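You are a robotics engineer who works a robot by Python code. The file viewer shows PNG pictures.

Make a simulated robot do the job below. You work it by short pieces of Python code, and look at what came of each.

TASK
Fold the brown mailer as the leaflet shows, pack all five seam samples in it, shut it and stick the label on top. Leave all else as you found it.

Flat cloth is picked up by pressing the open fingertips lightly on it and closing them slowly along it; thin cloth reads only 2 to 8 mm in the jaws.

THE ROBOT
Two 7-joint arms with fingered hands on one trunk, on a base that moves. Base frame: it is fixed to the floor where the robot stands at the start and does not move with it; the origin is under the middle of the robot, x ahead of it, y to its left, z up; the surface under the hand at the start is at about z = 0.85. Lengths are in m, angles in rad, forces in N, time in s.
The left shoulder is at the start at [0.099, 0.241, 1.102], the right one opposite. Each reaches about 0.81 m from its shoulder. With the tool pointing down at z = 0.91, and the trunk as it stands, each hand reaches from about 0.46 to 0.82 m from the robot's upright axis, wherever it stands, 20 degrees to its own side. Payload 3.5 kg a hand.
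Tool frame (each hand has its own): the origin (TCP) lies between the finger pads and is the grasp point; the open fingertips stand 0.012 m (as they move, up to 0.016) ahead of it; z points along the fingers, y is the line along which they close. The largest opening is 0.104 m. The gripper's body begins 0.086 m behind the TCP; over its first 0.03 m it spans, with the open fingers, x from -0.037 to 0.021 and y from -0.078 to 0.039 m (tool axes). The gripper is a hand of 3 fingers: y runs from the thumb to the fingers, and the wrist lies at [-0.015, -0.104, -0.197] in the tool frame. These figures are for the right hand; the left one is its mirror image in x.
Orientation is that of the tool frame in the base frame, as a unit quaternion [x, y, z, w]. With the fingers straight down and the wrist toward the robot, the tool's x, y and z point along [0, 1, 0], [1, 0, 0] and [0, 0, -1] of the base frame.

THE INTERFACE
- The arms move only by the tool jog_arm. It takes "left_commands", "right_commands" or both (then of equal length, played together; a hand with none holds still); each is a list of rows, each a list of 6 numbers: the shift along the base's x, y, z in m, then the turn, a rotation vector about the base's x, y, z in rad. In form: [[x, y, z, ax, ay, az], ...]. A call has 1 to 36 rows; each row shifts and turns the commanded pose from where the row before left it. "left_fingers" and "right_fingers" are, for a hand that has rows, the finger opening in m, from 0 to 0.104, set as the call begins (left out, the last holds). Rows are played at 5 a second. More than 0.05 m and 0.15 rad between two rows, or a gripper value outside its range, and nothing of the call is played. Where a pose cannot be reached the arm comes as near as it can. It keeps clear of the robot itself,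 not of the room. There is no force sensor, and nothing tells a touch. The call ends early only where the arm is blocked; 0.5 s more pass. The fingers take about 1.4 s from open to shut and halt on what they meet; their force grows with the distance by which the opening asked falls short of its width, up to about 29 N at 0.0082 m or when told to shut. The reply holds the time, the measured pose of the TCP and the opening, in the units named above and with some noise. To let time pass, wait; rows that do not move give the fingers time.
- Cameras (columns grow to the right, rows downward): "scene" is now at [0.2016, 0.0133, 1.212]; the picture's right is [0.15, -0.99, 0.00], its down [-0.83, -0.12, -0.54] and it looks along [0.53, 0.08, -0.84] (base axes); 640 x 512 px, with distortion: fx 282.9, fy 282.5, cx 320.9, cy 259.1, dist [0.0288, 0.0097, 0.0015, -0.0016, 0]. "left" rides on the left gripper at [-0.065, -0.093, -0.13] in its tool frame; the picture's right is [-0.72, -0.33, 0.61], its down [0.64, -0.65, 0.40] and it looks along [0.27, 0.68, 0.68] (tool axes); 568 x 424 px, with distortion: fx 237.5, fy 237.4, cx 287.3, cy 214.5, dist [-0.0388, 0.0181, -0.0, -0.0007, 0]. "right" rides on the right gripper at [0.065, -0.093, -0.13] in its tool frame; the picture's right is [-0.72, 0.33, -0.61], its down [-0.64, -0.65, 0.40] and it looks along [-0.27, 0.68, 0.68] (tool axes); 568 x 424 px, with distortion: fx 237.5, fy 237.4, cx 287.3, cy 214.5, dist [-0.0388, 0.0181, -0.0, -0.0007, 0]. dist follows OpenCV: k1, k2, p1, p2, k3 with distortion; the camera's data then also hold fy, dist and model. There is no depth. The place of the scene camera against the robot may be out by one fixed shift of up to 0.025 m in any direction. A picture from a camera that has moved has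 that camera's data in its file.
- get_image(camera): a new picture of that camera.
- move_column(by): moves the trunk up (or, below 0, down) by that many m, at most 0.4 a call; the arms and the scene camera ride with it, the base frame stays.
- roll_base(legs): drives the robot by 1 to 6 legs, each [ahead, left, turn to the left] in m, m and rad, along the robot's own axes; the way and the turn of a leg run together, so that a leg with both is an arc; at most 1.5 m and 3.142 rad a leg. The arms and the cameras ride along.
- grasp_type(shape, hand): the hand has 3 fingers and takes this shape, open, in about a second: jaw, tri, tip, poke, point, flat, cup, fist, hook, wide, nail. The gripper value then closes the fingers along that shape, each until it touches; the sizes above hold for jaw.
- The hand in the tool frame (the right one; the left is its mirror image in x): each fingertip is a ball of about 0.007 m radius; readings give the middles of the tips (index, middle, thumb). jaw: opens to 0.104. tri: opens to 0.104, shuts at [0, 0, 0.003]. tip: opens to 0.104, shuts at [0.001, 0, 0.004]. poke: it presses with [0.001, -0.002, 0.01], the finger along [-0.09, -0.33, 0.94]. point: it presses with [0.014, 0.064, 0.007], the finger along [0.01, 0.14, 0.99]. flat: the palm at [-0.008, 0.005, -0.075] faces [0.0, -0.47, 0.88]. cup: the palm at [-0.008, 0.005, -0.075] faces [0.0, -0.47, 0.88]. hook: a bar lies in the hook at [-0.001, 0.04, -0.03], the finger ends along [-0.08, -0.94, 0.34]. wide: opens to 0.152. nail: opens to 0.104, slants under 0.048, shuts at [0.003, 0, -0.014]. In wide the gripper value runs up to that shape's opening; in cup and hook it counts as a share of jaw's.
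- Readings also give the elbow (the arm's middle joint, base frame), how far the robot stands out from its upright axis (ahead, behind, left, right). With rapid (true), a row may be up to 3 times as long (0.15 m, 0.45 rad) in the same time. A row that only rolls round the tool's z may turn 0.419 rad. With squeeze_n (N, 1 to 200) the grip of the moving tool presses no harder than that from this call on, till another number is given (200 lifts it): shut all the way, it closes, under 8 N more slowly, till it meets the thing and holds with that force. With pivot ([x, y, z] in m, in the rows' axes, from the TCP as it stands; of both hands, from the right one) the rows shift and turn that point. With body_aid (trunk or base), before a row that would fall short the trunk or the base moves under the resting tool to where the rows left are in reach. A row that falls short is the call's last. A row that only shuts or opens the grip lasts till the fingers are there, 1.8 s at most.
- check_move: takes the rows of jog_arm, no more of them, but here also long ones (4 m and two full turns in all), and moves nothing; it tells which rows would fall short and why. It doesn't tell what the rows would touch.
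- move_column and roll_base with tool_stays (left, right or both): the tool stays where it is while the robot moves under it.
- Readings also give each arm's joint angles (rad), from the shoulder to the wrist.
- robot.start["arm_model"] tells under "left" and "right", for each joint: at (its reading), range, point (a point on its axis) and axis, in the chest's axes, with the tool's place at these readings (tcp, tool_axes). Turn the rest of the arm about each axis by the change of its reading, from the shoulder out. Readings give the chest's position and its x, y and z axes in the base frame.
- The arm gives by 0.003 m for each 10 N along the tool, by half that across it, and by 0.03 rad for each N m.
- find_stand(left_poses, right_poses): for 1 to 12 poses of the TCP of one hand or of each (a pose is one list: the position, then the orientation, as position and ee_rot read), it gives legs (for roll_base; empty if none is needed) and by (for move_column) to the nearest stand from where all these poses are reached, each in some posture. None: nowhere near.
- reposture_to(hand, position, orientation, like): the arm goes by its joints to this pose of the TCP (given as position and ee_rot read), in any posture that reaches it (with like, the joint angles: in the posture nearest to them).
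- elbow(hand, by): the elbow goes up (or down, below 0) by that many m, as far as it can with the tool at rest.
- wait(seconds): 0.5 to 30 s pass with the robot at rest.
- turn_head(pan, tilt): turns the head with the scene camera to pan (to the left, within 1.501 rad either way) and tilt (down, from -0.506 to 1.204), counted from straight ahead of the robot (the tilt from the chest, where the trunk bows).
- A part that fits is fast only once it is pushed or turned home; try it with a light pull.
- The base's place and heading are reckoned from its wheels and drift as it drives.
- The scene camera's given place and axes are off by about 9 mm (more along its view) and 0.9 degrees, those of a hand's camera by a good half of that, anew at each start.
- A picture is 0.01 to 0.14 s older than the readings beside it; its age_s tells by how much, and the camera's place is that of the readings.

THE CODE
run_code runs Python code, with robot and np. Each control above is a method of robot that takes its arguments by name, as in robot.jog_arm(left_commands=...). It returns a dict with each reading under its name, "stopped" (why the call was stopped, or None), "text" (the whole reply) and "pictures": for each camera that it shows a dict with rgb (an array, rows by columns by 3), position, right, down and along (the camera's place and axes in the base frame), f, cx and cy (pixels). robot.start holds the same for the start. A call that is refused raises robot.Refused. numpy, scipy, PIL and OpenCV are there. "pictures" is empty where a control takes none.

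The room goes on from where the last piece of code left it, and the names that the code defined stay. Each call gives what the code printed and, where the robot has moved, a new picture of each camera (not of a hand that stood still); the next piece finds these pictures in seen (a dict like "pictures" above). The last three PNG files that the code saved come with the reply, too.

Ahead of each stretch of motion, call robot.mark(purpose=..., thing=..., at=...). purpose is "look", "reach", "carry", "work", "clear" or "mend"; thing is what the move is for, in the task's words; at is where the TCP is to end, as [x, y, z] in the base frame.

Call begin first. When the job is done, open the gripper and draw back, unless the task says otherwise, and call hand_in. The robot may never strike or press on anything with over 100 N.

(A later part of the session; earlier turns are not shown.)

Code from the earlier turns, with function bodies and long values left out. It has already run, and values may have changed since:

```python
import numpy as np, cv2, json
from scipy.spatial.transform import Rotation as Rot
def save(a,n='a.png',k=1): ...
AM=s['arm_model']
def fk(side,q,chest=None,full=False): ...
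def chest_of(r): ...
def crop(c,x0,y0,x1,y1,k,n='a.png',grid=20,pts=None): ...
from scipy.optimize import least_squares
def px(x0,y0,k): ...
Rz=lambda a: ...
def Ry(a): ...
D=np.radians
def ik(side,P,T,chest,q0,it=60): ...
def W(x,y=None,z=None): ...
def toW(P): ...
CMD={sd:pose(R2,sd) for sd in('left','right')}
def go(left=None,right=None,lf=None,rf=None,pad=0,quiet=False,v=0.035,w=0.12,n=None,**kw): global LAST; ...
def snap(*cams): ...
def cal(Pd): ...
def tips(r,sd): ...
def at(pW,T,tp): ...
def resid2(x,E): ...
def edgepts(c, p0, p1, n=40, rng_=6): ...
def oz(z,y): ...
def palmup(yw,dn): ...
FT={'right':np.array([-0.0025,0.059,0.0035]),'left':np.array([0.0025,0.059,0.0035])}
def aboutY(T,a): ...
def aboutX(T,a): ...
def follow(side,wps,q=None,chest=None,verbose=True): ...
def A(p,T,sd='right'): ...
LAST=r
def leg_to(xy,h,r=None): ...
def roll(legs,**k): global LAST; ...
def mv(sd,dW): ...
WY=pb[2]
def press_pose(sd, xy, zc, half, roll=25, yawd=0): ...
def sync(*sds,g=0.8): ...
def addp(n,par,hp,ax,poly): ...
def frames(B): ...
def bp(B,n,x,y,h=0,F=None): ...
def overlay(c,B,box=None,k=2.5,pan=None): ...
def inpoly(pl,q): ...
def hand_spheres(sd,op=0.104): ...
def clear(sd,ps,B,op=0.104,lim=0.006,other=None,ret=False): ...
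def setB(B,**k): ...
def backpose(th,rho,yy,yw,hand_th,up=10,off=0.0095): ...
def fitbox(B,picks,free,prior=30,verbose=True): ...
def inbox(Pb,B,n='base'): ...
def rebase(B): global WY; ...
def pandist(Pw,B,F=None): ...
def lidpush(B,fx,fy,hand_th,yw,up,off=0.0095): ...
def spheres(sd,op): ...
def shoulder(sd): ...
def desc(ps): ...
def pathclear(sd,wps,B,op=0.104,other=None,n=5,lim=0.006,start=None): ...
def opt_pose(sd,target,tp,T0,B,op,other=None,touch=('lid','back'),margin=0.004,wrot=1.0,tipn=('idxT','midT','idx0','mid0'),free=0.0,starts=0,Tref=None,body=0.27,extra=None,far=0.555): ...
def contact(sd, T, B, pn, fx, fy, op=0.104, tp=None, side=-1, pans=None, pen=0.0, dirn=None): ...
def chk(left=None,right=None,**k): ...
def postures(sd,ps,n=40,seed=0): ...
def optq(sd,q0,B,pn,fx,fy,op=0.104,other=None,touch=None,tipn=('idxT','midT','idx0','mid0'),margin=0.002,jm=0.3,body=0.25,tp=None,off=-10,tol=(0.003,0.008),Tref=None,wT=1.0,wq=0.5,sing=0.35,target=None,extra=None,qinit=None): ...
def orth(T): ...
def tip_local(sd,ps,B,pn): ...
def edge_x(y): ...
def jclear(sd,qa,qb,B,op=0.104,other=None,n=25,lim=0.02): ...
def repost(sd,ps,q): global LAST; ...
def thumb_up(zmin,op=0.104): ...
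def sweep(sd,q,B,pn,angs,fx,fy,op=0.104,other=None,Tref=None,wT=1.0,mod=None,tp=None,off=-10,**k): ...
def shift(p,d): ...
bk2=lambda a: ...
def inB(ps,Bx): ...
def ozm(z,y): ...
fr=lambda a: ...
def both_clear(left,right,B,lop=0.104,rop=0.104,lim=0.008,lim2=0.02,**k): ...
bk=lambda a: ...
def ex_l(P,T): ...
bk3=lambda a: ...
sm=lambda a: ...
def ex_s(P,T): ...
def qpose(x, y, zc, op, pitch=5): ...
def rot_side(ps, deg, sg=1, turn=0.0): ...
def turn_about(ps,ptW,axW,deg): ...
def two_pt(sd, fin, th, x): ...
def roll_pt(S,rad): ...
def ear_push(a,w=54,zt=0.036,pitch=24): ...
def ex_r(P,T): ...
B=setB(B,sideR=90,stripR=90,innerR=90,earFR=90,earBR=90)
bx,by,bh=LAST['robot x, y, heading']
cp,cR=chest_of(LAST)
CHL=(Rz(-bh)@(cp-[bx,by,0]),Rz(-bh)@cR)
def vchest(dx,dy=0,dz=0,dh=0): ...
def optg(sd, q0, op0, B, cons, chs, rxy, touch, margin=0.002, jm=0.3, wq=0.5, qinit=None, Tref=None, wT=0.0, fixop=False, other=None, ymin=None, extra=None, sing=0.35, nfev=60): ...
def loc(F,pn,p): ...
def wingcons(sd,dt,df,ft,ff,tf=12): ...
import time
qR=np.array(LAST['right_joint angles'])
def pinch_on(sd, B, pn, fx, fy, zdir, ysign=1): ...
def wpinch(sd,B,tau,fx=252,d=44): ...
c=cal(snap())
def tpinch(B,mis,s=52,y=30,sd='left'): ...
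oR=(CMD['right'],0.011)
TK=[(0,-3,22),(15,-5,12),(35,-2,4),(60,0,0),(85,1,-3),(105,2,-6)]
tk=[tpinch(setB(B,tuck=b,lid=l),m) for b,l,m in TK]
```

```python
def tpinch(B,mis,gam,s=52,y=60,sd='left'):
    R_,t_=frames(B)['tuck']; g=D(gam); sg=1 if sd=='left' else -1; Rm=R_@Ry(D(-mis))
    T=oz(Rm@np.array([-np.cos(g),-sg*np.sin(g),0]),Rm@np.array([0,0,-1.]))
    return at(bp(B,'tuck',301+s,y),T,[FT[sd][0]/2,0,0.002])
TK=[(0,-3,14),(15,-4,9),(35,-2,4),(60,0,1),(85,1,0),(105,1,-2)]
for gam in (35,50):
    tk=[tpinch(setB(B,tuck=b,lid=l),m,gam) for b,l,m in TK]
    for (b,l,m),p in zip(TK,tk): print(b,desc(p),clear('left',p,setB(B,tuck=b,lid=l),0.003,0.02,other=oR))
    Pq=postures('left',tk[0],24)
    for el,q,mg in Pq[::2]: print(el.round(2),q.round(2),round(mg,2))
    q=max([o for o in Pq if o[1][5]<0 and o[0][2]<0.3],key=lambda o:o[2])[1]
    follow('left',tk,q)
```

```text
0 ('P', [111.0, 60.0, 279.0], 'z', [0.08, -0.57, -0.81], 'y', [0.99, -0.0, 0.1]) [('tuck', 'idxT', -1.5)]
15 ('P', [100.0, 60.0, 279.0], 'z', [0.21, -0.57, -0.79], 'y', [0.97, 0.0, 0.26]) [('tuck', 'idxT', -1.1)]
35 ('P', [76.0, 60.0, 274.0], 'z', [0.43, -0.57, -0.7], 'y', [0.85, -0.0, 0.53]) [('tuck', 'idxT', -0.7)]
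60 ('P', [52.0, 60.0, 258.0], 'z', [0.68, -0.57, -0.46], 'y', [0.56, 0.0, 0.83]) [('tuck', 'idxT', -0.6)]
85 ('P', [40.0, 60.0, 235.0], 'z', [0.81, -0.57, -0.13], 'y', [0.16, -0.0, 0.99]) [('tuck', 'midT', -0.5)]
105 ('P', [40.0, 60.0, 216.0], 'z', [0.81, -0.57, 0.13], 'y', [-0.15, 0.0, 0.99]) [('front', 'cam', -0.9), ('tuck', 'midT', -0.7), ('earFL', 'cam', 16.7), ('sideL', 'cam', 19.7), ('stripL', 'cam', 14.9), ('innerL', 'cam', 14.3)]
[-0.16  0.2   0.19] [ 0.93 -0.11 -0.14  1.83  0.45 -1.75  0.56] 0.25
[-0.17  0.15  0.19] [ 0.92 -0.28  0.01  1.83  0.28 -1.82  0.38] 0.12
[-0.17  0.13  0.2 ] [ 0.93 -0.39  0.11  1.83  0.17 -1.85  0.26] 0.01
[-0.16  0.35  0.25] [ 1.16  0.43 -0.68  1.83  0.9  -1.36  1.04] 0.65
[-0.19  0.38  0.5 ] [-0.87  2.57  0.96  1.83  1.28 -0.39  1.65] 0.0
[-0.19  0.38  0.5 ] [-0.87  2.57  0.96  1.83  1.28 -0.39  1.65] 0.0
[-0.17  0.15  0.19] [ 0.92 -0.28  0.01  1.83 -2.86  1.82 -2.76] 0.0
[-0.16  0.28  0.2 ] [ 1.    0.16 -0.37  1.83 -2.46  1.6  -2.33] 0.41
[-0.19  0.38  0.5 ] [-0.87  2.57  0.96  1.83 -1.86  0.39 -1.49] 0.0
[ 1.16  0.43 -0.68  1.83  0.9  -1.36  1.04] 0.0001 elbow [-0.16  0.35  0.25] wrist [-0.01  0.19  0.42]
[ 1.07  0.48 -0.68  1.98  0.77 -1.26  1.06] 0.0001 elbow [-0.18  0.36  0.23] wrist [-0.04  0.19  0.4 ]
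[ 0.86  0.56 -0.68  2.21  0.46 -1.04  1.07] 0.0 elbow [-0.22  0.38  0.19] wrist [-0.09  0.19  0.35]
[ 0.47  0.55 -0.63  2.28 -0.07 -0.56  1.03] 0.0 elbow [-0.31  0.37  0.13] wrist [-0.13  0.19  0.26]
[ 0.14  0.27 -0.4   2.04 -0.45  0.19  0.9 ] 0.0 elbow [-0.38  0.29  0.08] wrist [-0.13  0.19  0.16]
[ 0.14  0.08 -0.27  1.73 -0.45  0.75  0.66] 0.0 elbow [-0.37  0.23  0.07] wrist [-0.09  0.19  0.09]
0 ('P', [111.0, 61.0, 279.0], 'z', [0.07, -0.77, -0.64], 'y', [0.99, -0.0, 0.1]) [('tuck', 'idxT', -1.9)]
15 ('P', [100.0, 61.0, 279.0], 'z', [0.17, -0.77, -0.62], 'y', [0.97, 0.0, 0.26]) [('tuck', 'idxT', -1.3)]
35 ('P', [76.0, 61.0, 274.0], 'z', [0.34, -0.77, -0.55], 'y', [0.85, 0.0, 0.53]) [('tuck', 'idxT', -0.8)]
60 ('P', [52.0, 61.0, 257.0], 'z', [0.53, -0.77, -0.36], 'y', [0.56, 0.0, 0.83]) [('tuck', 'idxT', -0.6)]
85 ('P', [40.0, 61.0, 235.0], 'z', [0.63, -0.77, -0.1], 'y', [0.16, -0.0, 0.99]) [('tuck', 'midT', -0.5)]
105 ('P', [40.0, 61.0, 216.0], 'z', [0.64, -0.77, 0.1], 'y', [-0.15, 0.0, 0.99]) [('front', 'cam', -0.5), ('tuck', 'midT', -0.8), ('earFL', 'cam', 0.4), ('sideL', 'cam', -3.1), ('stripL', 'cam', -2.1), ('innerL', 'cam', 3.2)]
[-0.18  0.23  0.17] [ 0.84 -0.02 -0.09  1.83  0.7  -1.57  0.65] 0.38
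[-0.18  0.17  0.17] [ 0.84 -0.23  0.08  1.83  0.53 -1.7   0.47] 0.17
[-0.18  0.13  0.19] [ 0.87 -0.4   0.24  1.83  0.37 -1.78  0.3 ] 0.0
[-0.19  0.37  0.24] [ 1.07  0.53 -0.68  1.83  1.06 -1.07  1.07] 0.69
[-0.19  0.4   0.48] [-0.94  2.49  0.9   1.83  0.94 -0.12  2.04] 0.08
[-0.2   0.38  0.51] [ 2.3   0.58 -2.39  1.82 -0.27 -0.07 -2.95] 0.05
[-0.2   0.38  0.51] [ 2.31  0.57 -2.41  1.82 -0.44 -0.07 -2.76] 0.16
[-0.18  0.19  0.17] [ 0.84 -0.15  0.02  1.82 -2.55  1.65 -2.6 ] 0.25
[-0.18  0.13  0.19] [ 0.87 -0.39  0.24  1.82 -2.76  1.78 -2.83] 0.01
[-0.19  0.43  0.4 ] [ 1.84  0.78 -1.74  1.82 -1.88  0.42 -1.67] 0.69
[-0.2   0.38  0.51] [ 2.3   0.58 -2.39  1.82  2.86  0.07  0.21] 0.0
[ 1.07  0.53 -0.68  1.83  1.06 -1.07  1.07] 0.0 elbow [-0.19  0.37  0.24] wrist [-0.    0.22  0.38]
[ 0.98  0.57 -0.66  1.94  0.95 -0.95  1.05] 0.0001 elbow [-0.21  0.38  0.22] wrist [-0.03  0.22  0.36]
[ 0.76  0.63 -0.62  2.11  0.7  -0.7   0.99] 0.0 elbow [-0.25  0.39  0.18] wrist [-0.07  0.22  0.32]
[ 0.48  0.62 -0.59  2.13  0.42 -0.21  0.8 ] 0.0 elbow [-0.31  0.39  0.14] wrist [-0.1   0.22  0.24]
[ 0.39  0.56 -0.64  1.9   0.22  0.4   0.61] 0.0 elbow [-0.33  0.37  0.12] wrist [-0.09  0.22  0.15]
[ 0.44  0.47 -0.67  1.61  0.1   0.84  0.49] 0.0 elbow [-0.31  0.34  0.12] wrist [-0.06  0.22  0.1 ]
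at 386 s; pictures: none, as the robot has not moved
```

```python
TK=[(0,-3,14),(15,-4,9),(35,-4,4),(60,-4,1),(85,-6,-1),(103,-9,-3)]
tk=[tpinch(setB(B,tuck=b,lid=l),m,35) for b,l,m in TK]
for (b,l,m),p in zip(TK,tk): print(b,desc(p),clear('left',p,setB(B,tuck=b,lid=l),0.003,0.03,other=oR))
pre=(tk[0][0]-tk[0][1][:,2]*0.045,tk[0][1]); chs=chest_of(LAST)
qb,e=ik('left',*pre,chs,[1.3,0.5,-0.85,1.83,1.0,-1.25,1.1]); print(qb.round(2),e,clear('left',pre,B,0.096,0.03))
qL=np.array(LAST['left_joint angles'])
for dW in ([0,0,0.11],[-0.03,0.03,0.14],[-0.05,0.06,0.18],[-0.06,0.08,0.22],[-0.02,0.05,0.22]):
    up=[shift(CMD['left'],[0,-0.003,0.05]),shift(CMD['left'],[-0.003,0,0.095]),shift(CMD['left'],dW)]
    qa=follow('left',up,verbose=False); print(dW,qa.round(2),np.linalg.norm(fk('left',qa,chs)[0]-up[-1][0]).round(4),jclear('left',qa,qb,B,0.096,other=oR,lim=0.04))
for t in np.linspace(0,1,7): print(desc(fk('left',qa+t*(qb-qa),chs)))
```

```text
0 ('P', [111.0, 60.0, 279.0], 'z', [0.08, -0.57, -0.81], 'y', [0.99, -0.0, 0.1]) [('tuck', 'idxT', -1.5)]
15 ('P', [100.0, 60.0, 279.0], 'z', [0.21, -0.57, -0.79], 'y', [0.97, 0.0, 0.26]) [('tuck', 'idxT', -1.1)]
35 ('P', [82.0, 60.0, 274.0], 'z', [0.41, -0.57, -0.71], 'y', [0.87, 0.0, 0.5]) [('tuck', 'idxT', -0.7)]
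60 ('P', [64.0, 60.0, 259.0], 'z', [0.64, -0.57, -0.51], 'y', [0.62, -0.0, 0.79]) [('tuck', 'idxT', -0.6)]
85 ('P', [59.0, 60.0, 239.0], 'z', [0.78, -0.57, -0.24], 'y', [0.29, 0.0, 0.96]) [('tuck', 'midT', -0.6)]
103 ('P', [65.0, 60.0, 224.0], 'z', [0.82, -0.57, -0.06], 'y', [0.07, -0.0, 1.0]) [('tuck', 'midT', -0.9)]
[ 1.33  0.57 -0.79  1.82  1.08 -1.3   1.09] 2.049725052684414e-05 []
[0, 0, 0.11] [ 0.78  0.2  -0.58  1.87 -2.27  1.65  2.87] 0.0 ({'lid': (35, 'mid1', np.float64(0.0)), 'sideL': (37, 'thT', np.float64(0.0)), 'stripL': (31, 'thT', np.float64(0.0)), 'innerL': (31, 'thT', np.float64(0.0)), 'other': (23, 'idxT', np.float64(0.04)), 'tuck': (36, 'thT', np.float64(0.96))}, np.float64(0.347))
[-0.03, 0.03, 0.14] [ 0.77  0.27 -0.51  2.03 -2.19  1.76  2.94] 0.0001 ({'tuck': (39, 'thT', np.float64(0.96))}, np.float64(0.332))
[-0.05, 0.06, 0.18] [ 0.81  0.31 -0.4   2.13 -2.07  1.88  3.  ] 0.0 ({}, np.float64(0.33))
[-0.06, 0.08, 0.22] [ 0.87  0.29 -0.28  2.15 -1.98  2.01  3.  ] 0.0061 ({}, np.float64(0.308))
[-0.02, 0.05, 0.22] [ 0.97  0.23 -0.4   1.99 -2.06  1.94  3.  ] 0.0001 ({}, np.float64(0.345))
('P', [-10.0, 87.0, 226.0], 'z', [0.0, -0.0, -1.0], 'y', [0.46, -0.89, 0.0])
('P', [-42.0, -8.0, 318.0], 'z', [0.09, -0.53, -0.84], 'y', [-0.05, -0.85, 0.53])
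('P', [-68.0, -35.0, 452.0], 'z', [0.01, -0.92, -0.39], 'y', [-0.19, -0.38, 0.9])
('P', [-18.0, -1.0, 561.0], 'z', [0.12, -0.99, 0.07], 'y', [0.03, 0.08, 1.0])
('P', [92.0, 43.0, 566.0], 'z', [0.44, -0.89, 0.11], 'y', [0.4, 0.3, 0.87])
('P', [160.0, 66.0, 456.0], 'z', [0.52, -0.78, -0.34], 'y', [0.77, 0.26, 0.58])
('P', [107.0, 86.0, 316.0], 'z', [0.08, -0.57, -0.81], 'y', [0.99, 0.0, 0.1])
at 386 s; pictures: none, as the robot has not moved
```

```python
def jdev(sd,qa,qb,n=21):
    chs=chest_of(LAST); Ps=np.array([fk(sd,qa+t*(qb-qa),chs)[0] for t in np.linspace(0,1,n)]); a,b=Ps[0],Ps[-1]; u=np.clip((Ps-a)@(b-a)/((b-a)@(b-a)+1e-9),0,1)
    return np.linalg.norm(Ps-a-u[:,None]*(b-a),axis=1).max().round(3),np.linalg.norm(np.diff(Ps,axis=0),axis=1).sum().round(3),(min(a[2],b[2])-Ps[:,2].min()).round(3)
up=[shift(CMD['left'],[0,-0.003,0.05]),shift(CMD['left'],[-0.003,0,0.095])]
for P1,z1,y1 in (([-0.02,0.07,0.2],[0.45,-0.45,-0.77],[0.5,-0.6,0.62]),([-0.02,0.07,0.22],[0.6,-0.5,-0.6],[0.4,-0.45,0.8]),([-0.02,0.07,0.24],[0.5,-0.7,-0.5],[0.3,-0.4,0.85]),([-0.01,0.09,0.26],[0.4,-0.75,-0.5],[0.3,-0.4,0.85])):
    M1=(W(np.array(P1)),oz(z1,y1)); qa=follow('left',up+[M1],verbose=False)
    print(P1,qa.round(2),np.linalg.norm(fk('left',qa,chs)[0]-M1[0]).round(4),'to pre',jdev('left',qa,qb),jclear('left',qa,qb,B,0.096,other=oR,lim=0.05))
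    pathclear('left',up+[M1],B,0.096,other=oR,lim=0.003,n=4)
```

```text
[-0.02, 0.07, 0.2] [ 0.29  0.31 -0.2   2.38 -2.22  1.14  2.83] 0.0 to pre (np.float64(0.197), np.float64(0.634), np.float64(0.0)) ({'tuck': (35, 'thT', np.float64(0.92))}, np.float64(0.296))
0.0 [('base', 'idxT', -6.5), ('bench', 'idxT', -4.3)]
[-0.02, 0.07, 0.22] [ 0.13  0.28 -0.17  2.42 -2.22  0.87  2.71] 0.0 to pre (np.float64(0.167), np.float64(0.546), np.float64(0.0)) ({'tuck': (29, 'thT', np.float64(0.92))}, np.float64(0.283))
0.0 [('base', 'idxT', -6.5), ('bench', 'idxT', -4.3)]
[-0.02, 0.07, 0.24] [ 0.19  0.22 -0.05  2.27 -1.76  0.94  2.44] 0.0 to pre (np.float64(0.17), np.float64(0.527), np.float64(0.0)) ({'tuck': (34, 'thT', np.float64(0.92))}, np.float64(0.314))
0.0 [('base', 'idxT', -6.5), ('bench', 'idxT', -4.3)]
[-0.01, 0.09, 0.26] [ 0.32  0.2   0.04  2.17 -1.63  1.12  2.48] 0.0 to pre (np.float64(0.209), np.float64(0.578), np.float64(0.0)) ({'tuck': (41, 'thT', np.float64(0.92))}, np.float64(0.351))
0.0 [('base', 'idxT', -6.5), ('bench', 'idxT', -4.3)]
at 386 s; pictures: none, as the robot has not moved
```

```python
M1=(W(np.array([-0.02,0.07,0.225])),oz([0.58,-0.55,-0.58],[0.38,-0.44,0.81]))
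pre=(tk[0][0]-tk[0][1][:,2]*0.05,tk[0][1]); qb,e=ik('left',*pre,chs,qb)
chk(left=up+[M1],v=0.03,w=0.12)
robot.mark(purpose='reach',thing='tuck flap of the lid',at=pre[0].tolist())
r=go(left=up+[M1],right=[shift(CMD['right'],[0,0,0.0025])],v=0.03,w=0.12)
qa=np.array(LAST['left_joint angles']); print(jdev('left',qa,qb),jclear('left',qa,qb,B,0.096,other=oR,lim=0.05))
```

```text
every row is in reach
left wide w 0.0967 TCP [-19.7  71.5 224.9] err [ 0.3  1.5 -0.1] rot [ 0.1 -0.2  0.2] q [ 0.14  0.27 -0.13  2.4  -2.1   0.87  2.64]
   tipsW [[0.1, 41.4, 266.2], [12.3, 52.4, 267.8], [-38.9, 94.0, 178.2]] tool [[-5.0, 54.4, 4.2], [11.5, 55.5, 4.4], [-0.2, -55.1, 3.6]]
right jaw w 0.0117 TCP [  -0.5 -110.2   36. ] err [0.8 1.  1.6] rot [-0.1 -0.1 -0.2] q [ 0.68  0.59 -0.66  1.84  1.24 -1.4  -0.69]
   tipsW [[-4.2, -99.6, 33.2], [10.1, -100.1, 34.0], [-0.5, -118.3, 35.2]] tool [[3.8, 10.6, 2.7], [-10.5, 10.1, 1.9], [0.0, -8.1, 0.9]]
(np.float64(0.165), np.float64(0.54), np.float64(0.0)) ({'tuck': (33, 'thT', np.float64(0.92))}, np.float64(0.29))
at 390 s; pictures: scene, left
```

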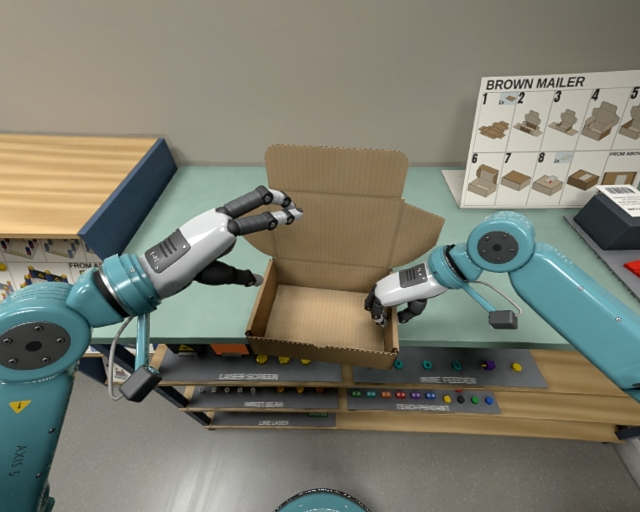

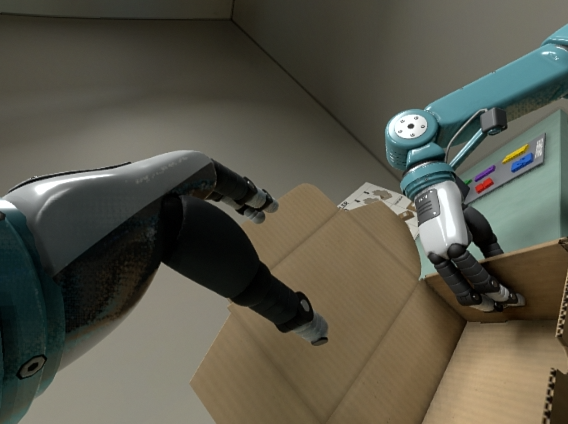

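```python
c=cal(snap())
save(overlay(c['left'],B,(170,160,568,424),3),'a.png'); save(overlay(c['scene'],B,(220,130,470,380),4),'b.png'); crop(c['left'],400,230,568,424,6,'c.png')
```

```text
at 390 s; pictures: a.png, b.png, c.png
```

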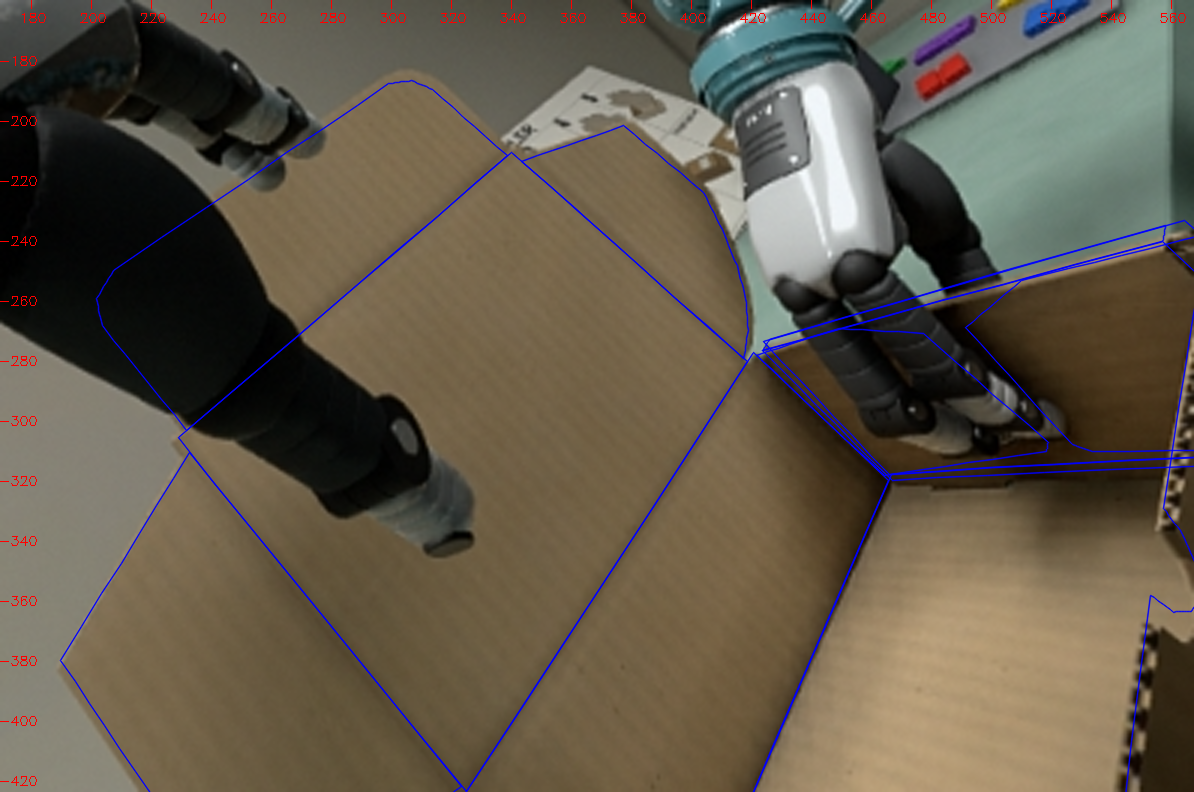

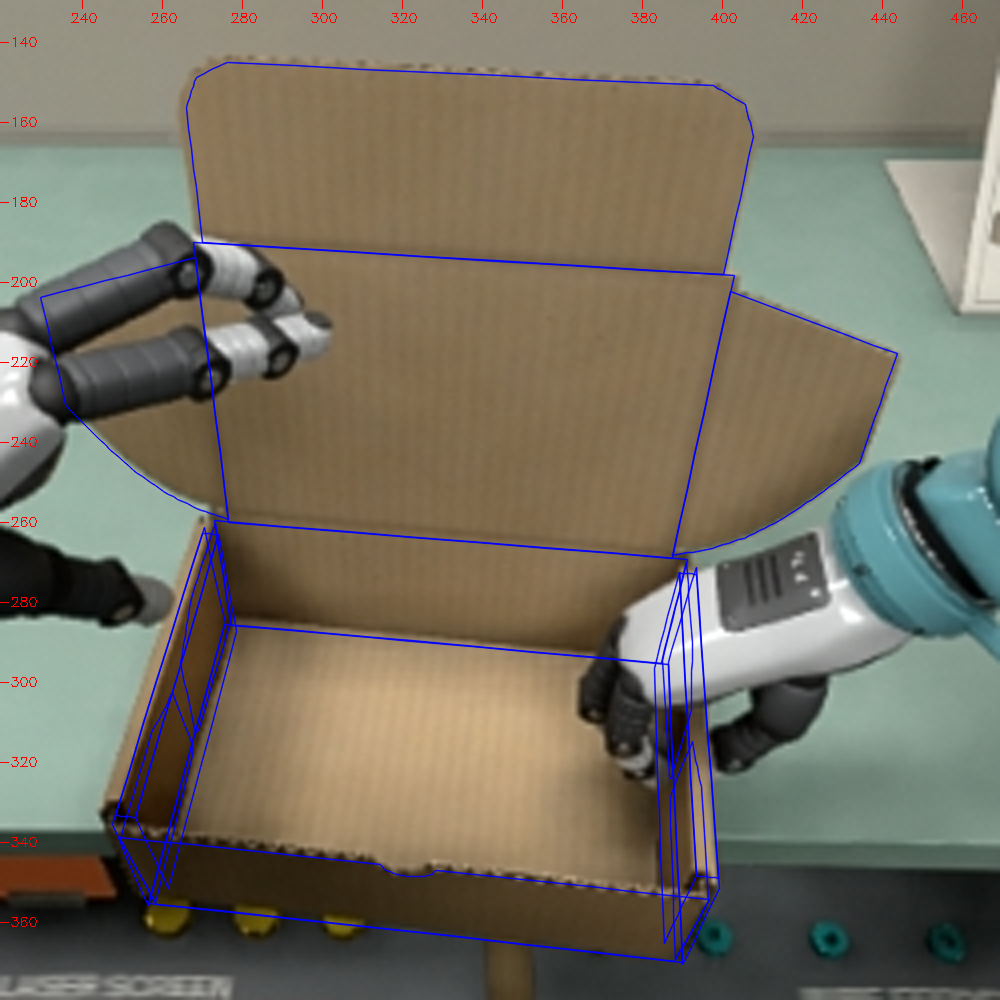

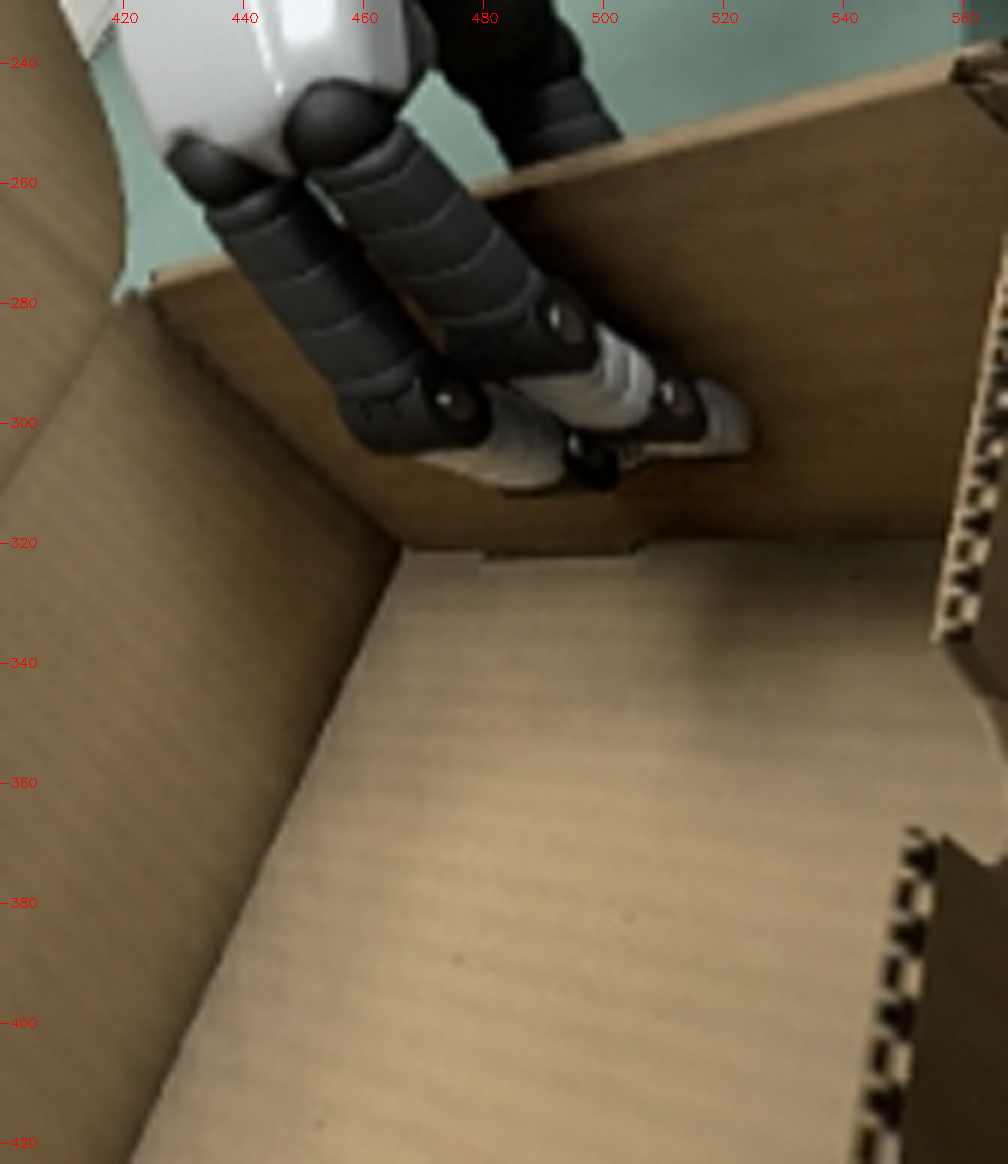

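```python
B=setB(B,y=2.0)
tk=[tpinch(setB(B,tuck=b,lid=l),m,35) for b,l,m in TK]; pre=(tk[0][0]-tk[0][1][:,2]*0.05,tk[0][1])
robot.mark(purpose='reach',thing='tuck flap of the lid',at=tk[0][0].tolist())
r=repost('left',pre,qb)
chk(left=tk,v=0.015,w=0.1)
c=cal(snap()); save(overlay(c['left'],B,None,2),'a.png')
```

```text
None clock: 393.8
left_position: [0.6051, 0.1853, 1.1706]
left_ee_rot: [0.834, 0.461, -0.236, 0.193]
left_width: 0.0967
left_shape: wide
left_fingertips: [[-0.005, 0.0544, 0.0042], [0.0115, 0.0555, 0.0044]
left wide w 0.0967 TCP [105.8  90.6 319.6] err [-0.8 -0.2 -0.4] rot [-0.  -0.1 -0. ] q [ 1.48  0.68 -1.    1.83  1.19 -1.16  1.16]
   tipsW [[160.0, 84.1, 324.7], [162.1, 97.5, 315.2], [51.3, 88.4, 311.0]] tool [[-5.0, 54.4, 4.2], [11.5, 55.5, 4.4], [-0.2, -55.1, 3.6]]
right jaw w 0.0107 TCP [   0.5 -109.5   35.6] err [1.8 1.7 1.2] rot [ 0.1 -0.3 -0.3] q [ 0.68  0.59 -0.66  1.85  1.24 -1.4  -0.68]
   tipsW [[-5.7, -101.2, 33.1], [11.4, -98.3, 33.3], [0.5, -117.6, 34.7]] tool [[6.3, 8.3, 2.4], [-10.8, 11.2, 2.3], [0.0, -8.1, 0.9]]
every row is in reach
at 394 s; pictures: scene, left, a.png
```

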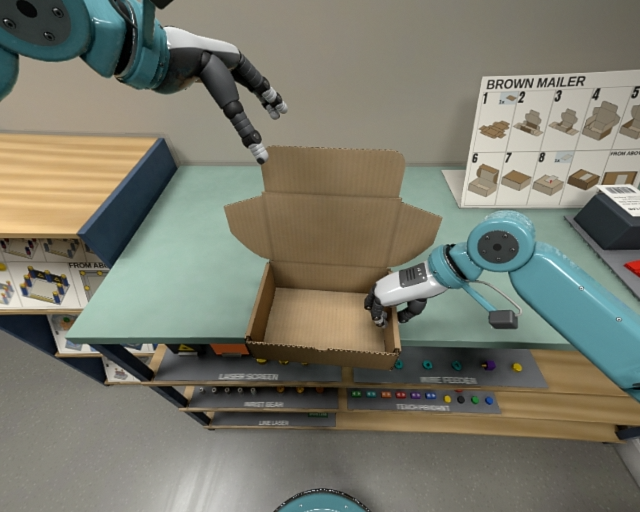

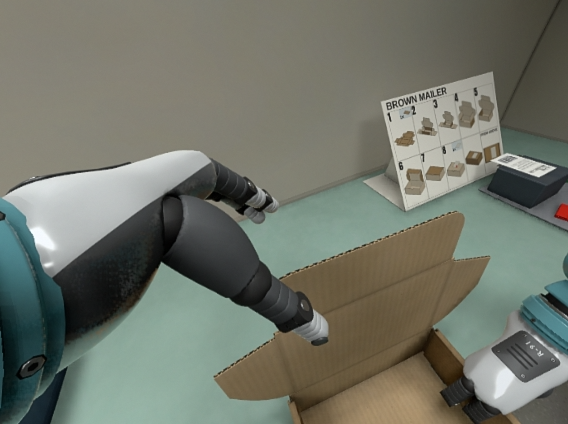

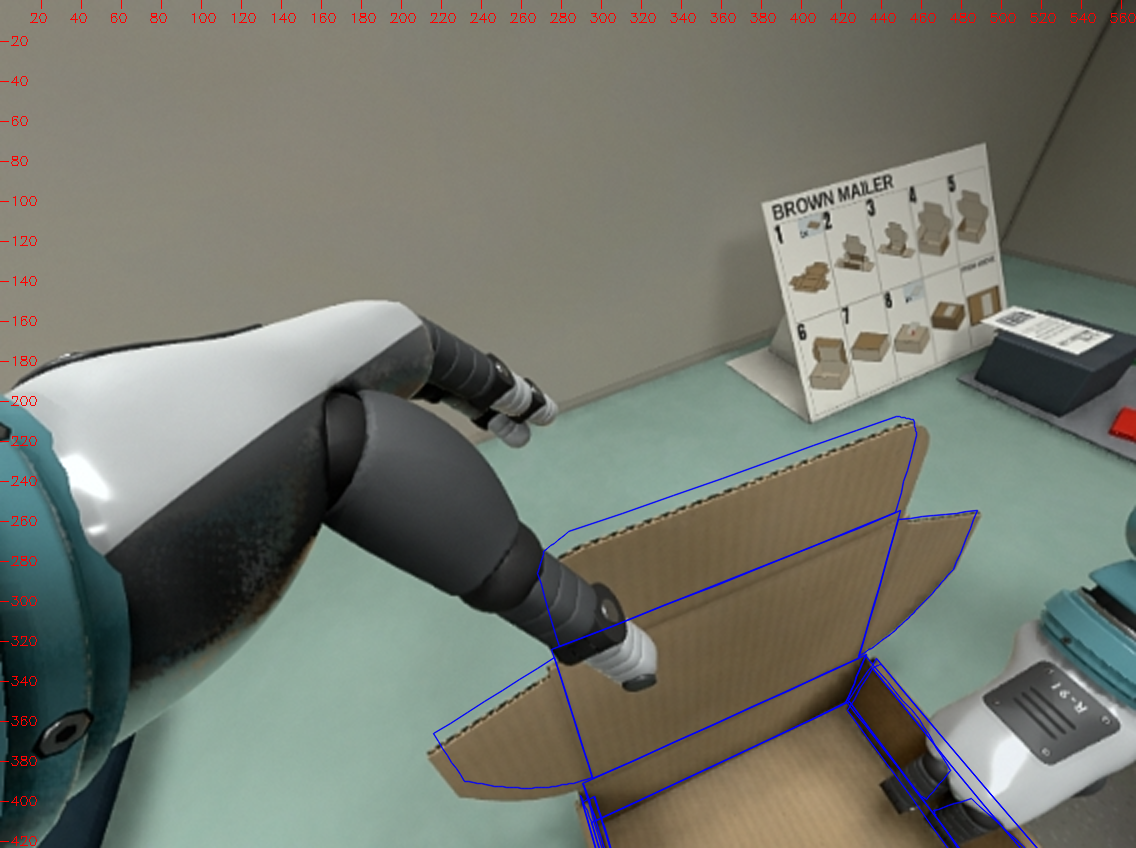

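```python
crop(c['left'],200,190,540,424,3.6,'a.png',grid=10); crop(c['scene'],215,135,455,380,4.4,'b.png',grid=10)
```

```text
at 394 s; pictures: a.png, b.png
```

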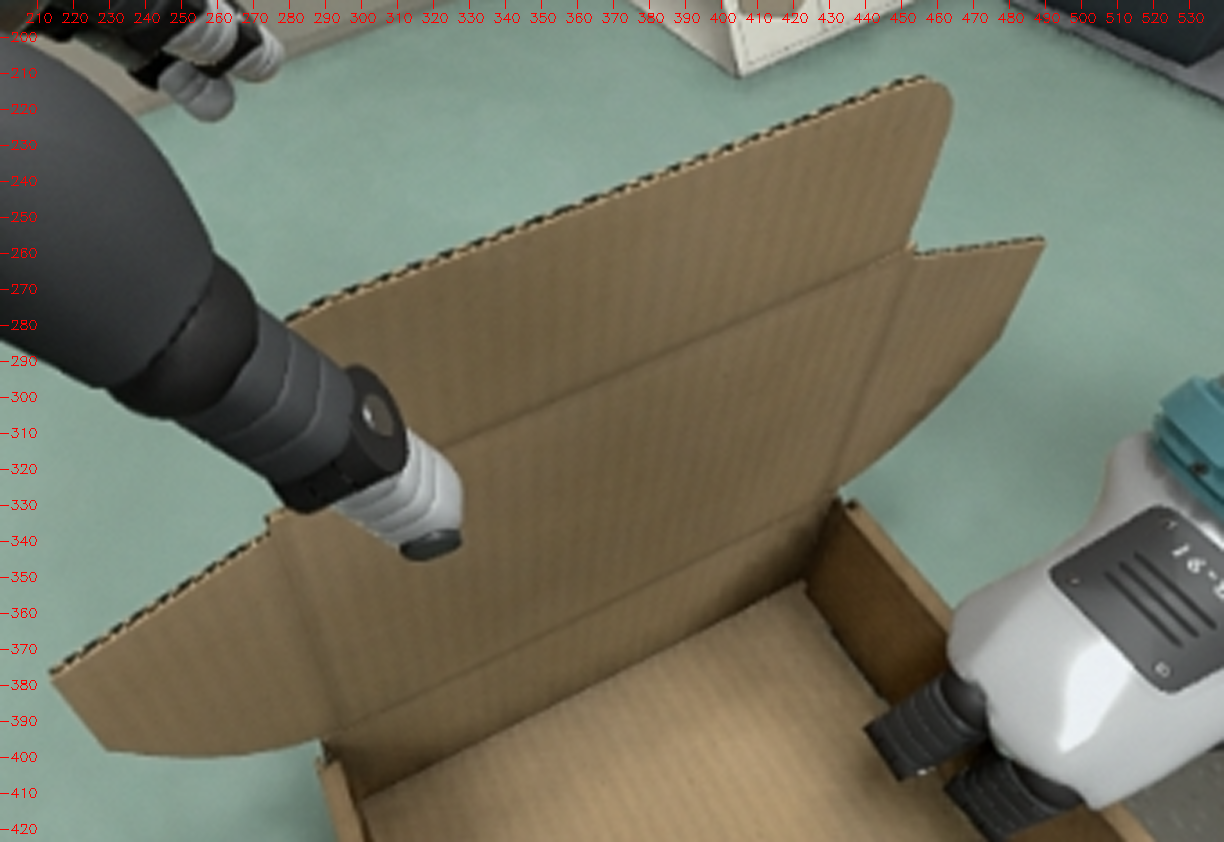

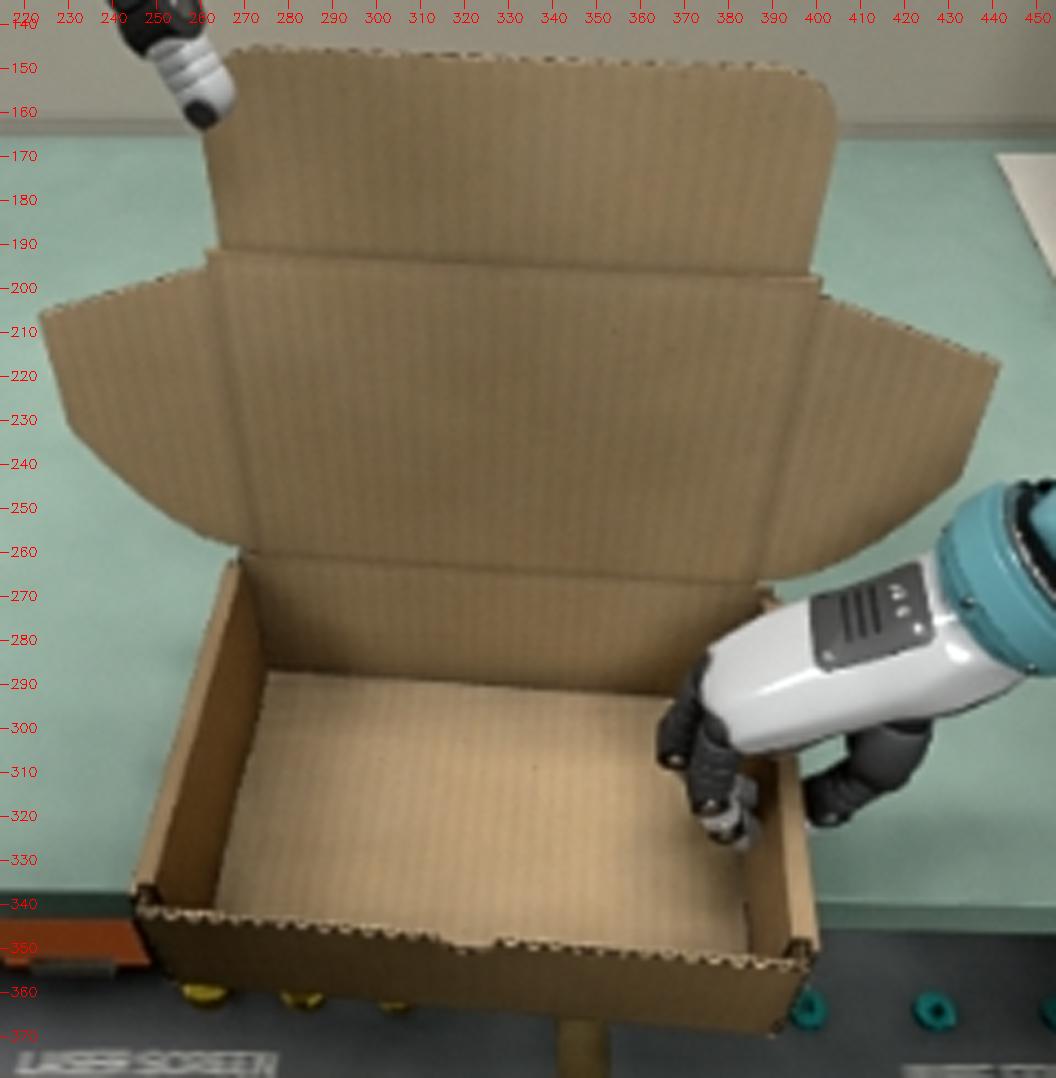

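```python
L=px(200,190,3.6); S=px(215,135,4.4); cl,cs=c['left'],c['scene']
picks=[(cl,'wingL',271,174.7,L(52,674)),(cl,'wingL',216,174.7,L(108,750)),(cl,'wingR',271,-174.7,L(1044,241)),(cl,'wingR',216,-174.7,L(999,338)),(cl,'lid',301,106,L(268,518)),(cl,'lid',301,-106,L(913,244)),
(cl,'base',74.5,-107,L(805,582)),(cl,'tuck',372,-85,L(918,79)),
(cs,'wingL',271,174.7,S(40,314)),(cs,'wingL',216,174.7,S(70,428)),(cs,'wingR',271,-174.7,S(1001,364)),(cs,'wingR',216,-174.7,S(961,478)),(cs,'lid',301,106,S(207,250)),(cs,'lid',301,-106,S(822,277)),
(cs,'base',74.5,107,S(266,672)),(cs,'front',-153,113,S(138,908)),(cs,'front',-153,-113,S(812,966)),(cs,'tuck',372,-85,S(785,67)),(cs,'front',-143,0,S(468,950))]
B=fitbox(B,picks,['x','y','yaw','front','back','lid','tuck','wingL','wingR'])
save(overlay(c['left'],B,(200,190,540,424),3.6),'a.png'); save(overlay(c['scene'],B,(215,135,455,380),4.4),'b.png')
```

```text
{'x': -1.5, 'y': 2.4, 'yaw': 1.2, 'front': 85.7, 'back': 84.1, 'lid': 0.0, 'tuck': -0.1, 'wingL': 0.1, 'wingR': 0.7} res [[0.5, 0.2], [1.0, -0.2], [-0.8, 0.2], [-1.6, 1.2], [1.6, -0.1], [-1.6, 0.6], [-4.2, 2.2], [-1.9, 0.7], [1.5, 0.6], [1.9, 1.0], [-0.4, 1.0], [-0.8, 1.9], [2.0, 1.1], [-0.7, 1.7], [2.8, 0.5], [2.0, 0.8], [-2.4, 0.3], [2.2, 2.6], [0.2, -0.5]]
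at 394 s; pictures: a.png, b.png
```

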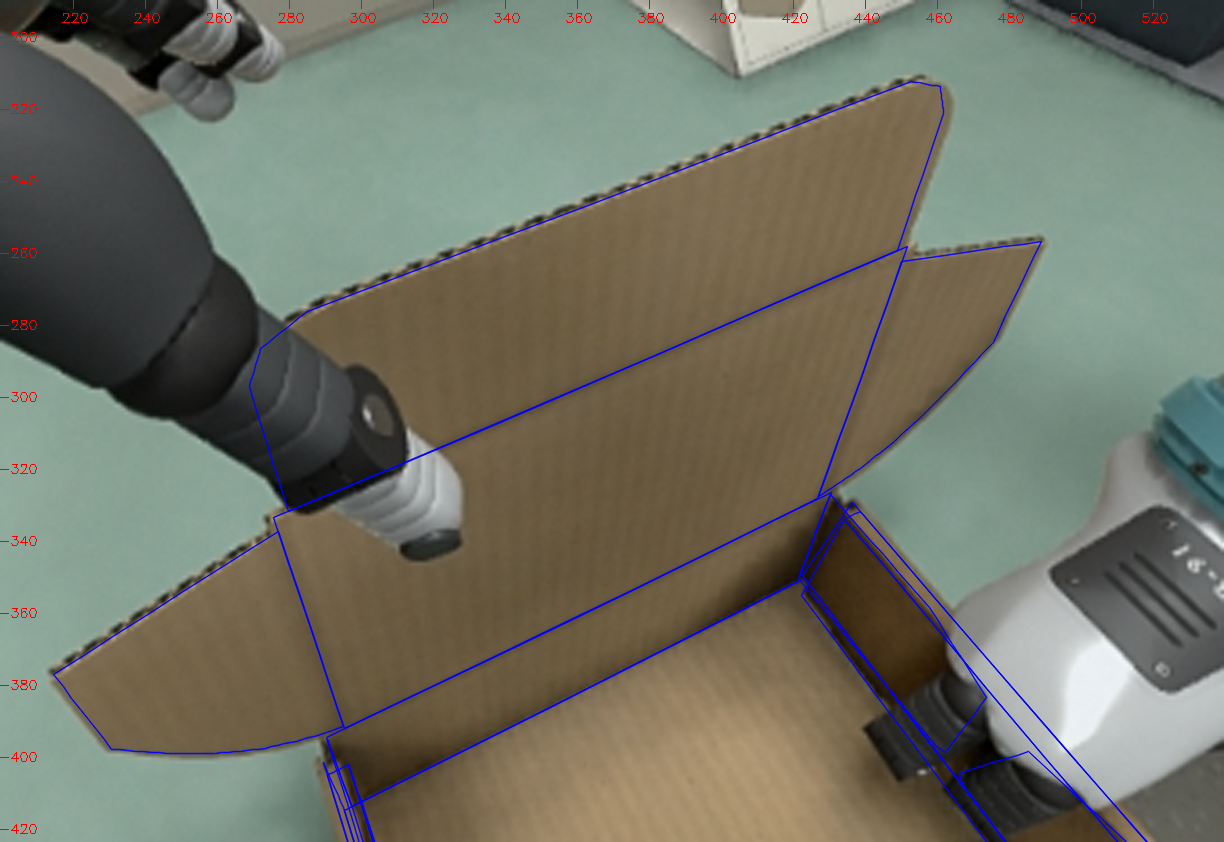

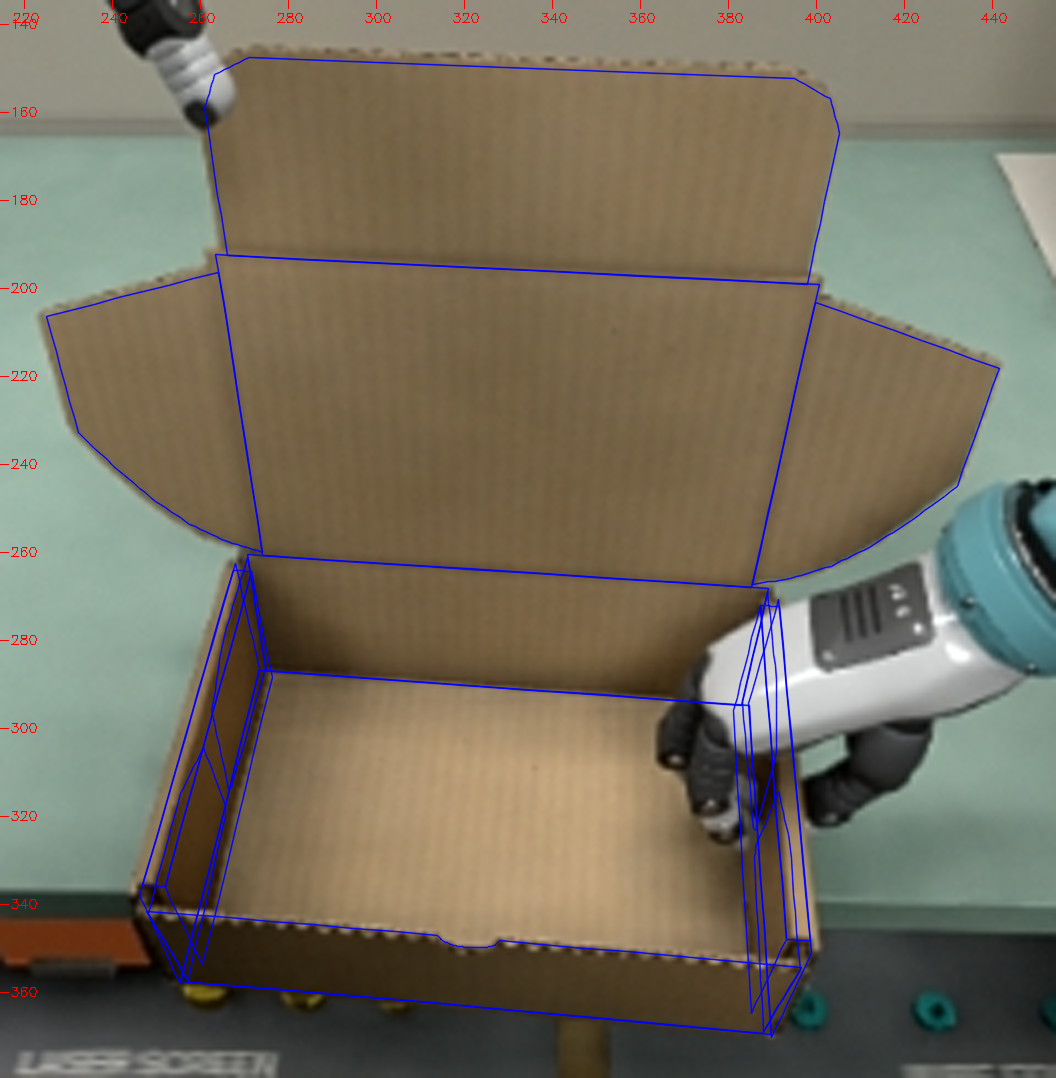

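```python
TK=[(0,0,14),(15,-1,9),(35,-2,4),(60,-3,1),(85,-5,-1),(103,-8,-3)]
tk=[tpinch(setB(B,tuck=b,lid=l),m,35,s=51) for b,l,m in TK]
robot.mark(purpose='reach',thing='tuck flap of the lid',at=tk[0][0].tolist())
r=go(left=[tk[0]],lf=0.03,v=0.015,quiet=True)
robot.mark(purpose='work',thing='tuck flap of the lid',at=tk[-1][0].tolist())
r=go(left=[shift(tk[0],[-0.001,0,-0.0005])],lf=0.0,n=1,pad=2,squeeze_n=22)
r=go(left=tk[1:3],v=0.01,w=0.07)
c=cal(snap()); B2=setB(B,tuck=35,lid=-2)
save(overlay(c['left'],B2,None,2),'a.png'); save(overlay(c['scene'],B2,(215,115,455,380),4),'b.png')
```

```text
left wide w 0.0032 TCP [ 99.9  65.  277.3] err [-0.4  0.3 -1.3] rot [ 0.1  0.1 -0.1] q [ 1.39  0.65 -1.04  1.92  0.99 -1.11  1.29]
   tipsW [[108.6, 57.6, 278.6], [107.6, 72.0, 268.5], [89.9, 63.6, 273.4]] tool [[-6.2, 8.6, 4.2], [11.3, 6.5, 4.1], [0.4, -10.5, 2.7]]
right jaw w 0.0106 TCP [   0.5 -109.1   35.5] err [1.8 2.1 1.1] rot [ 0.1 -0.2 -0.3] q [ 0.68  0.59 -0.66  1.85  1.24 -1.4  -0.68]
   tipsW [[-9.5, -100.2, 34.2], [11.7, -97.3, 33.6], [-1.2, -117.2, 34.7]] tool [[10.1, 8.9, 1.2], [-11.1, 11.9, 1.9], [1.7, -8.1, 0.8]]
left wide w 0.0 TCP [ 76.4  64.  276.7] err [-0.7 -0.2  3.9] rot [-0.1 -0.2 -0. ] q [ 1.16  0.76 -1.04  2.22  0.41 -0.93  1.44]
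   tipsW [[84.1, 57.5, 281.4], [82.0, 71.0, 270.2], [71.3, 61.2, 272.9]] tool [[-5.5, 8.9, 3.7], [10.5, 1.5, 3.0], [-1.9, -6.4, 2.0]]
right jaw w 0.0123 TCP [  -1.1 -108.    35.3] err [0.2 3.2 0.9] rot [-0.1 -0.   0.1] q [ 0.68  0.59 -0.67  1.84  1.24 -1.4  -0.69]
   tipsW [[-2.8, -99.0, 33.1], [8.7, -97.1, 33.5], [-0.8, -117.3, 34.9]] tool [[1.7, 9.0, 2.1], [-9.8, 10.9, 1.7], [-0.2, -9.3, 0.5]]
at 399 s; pictures: scene, left, a.png, b.png
```

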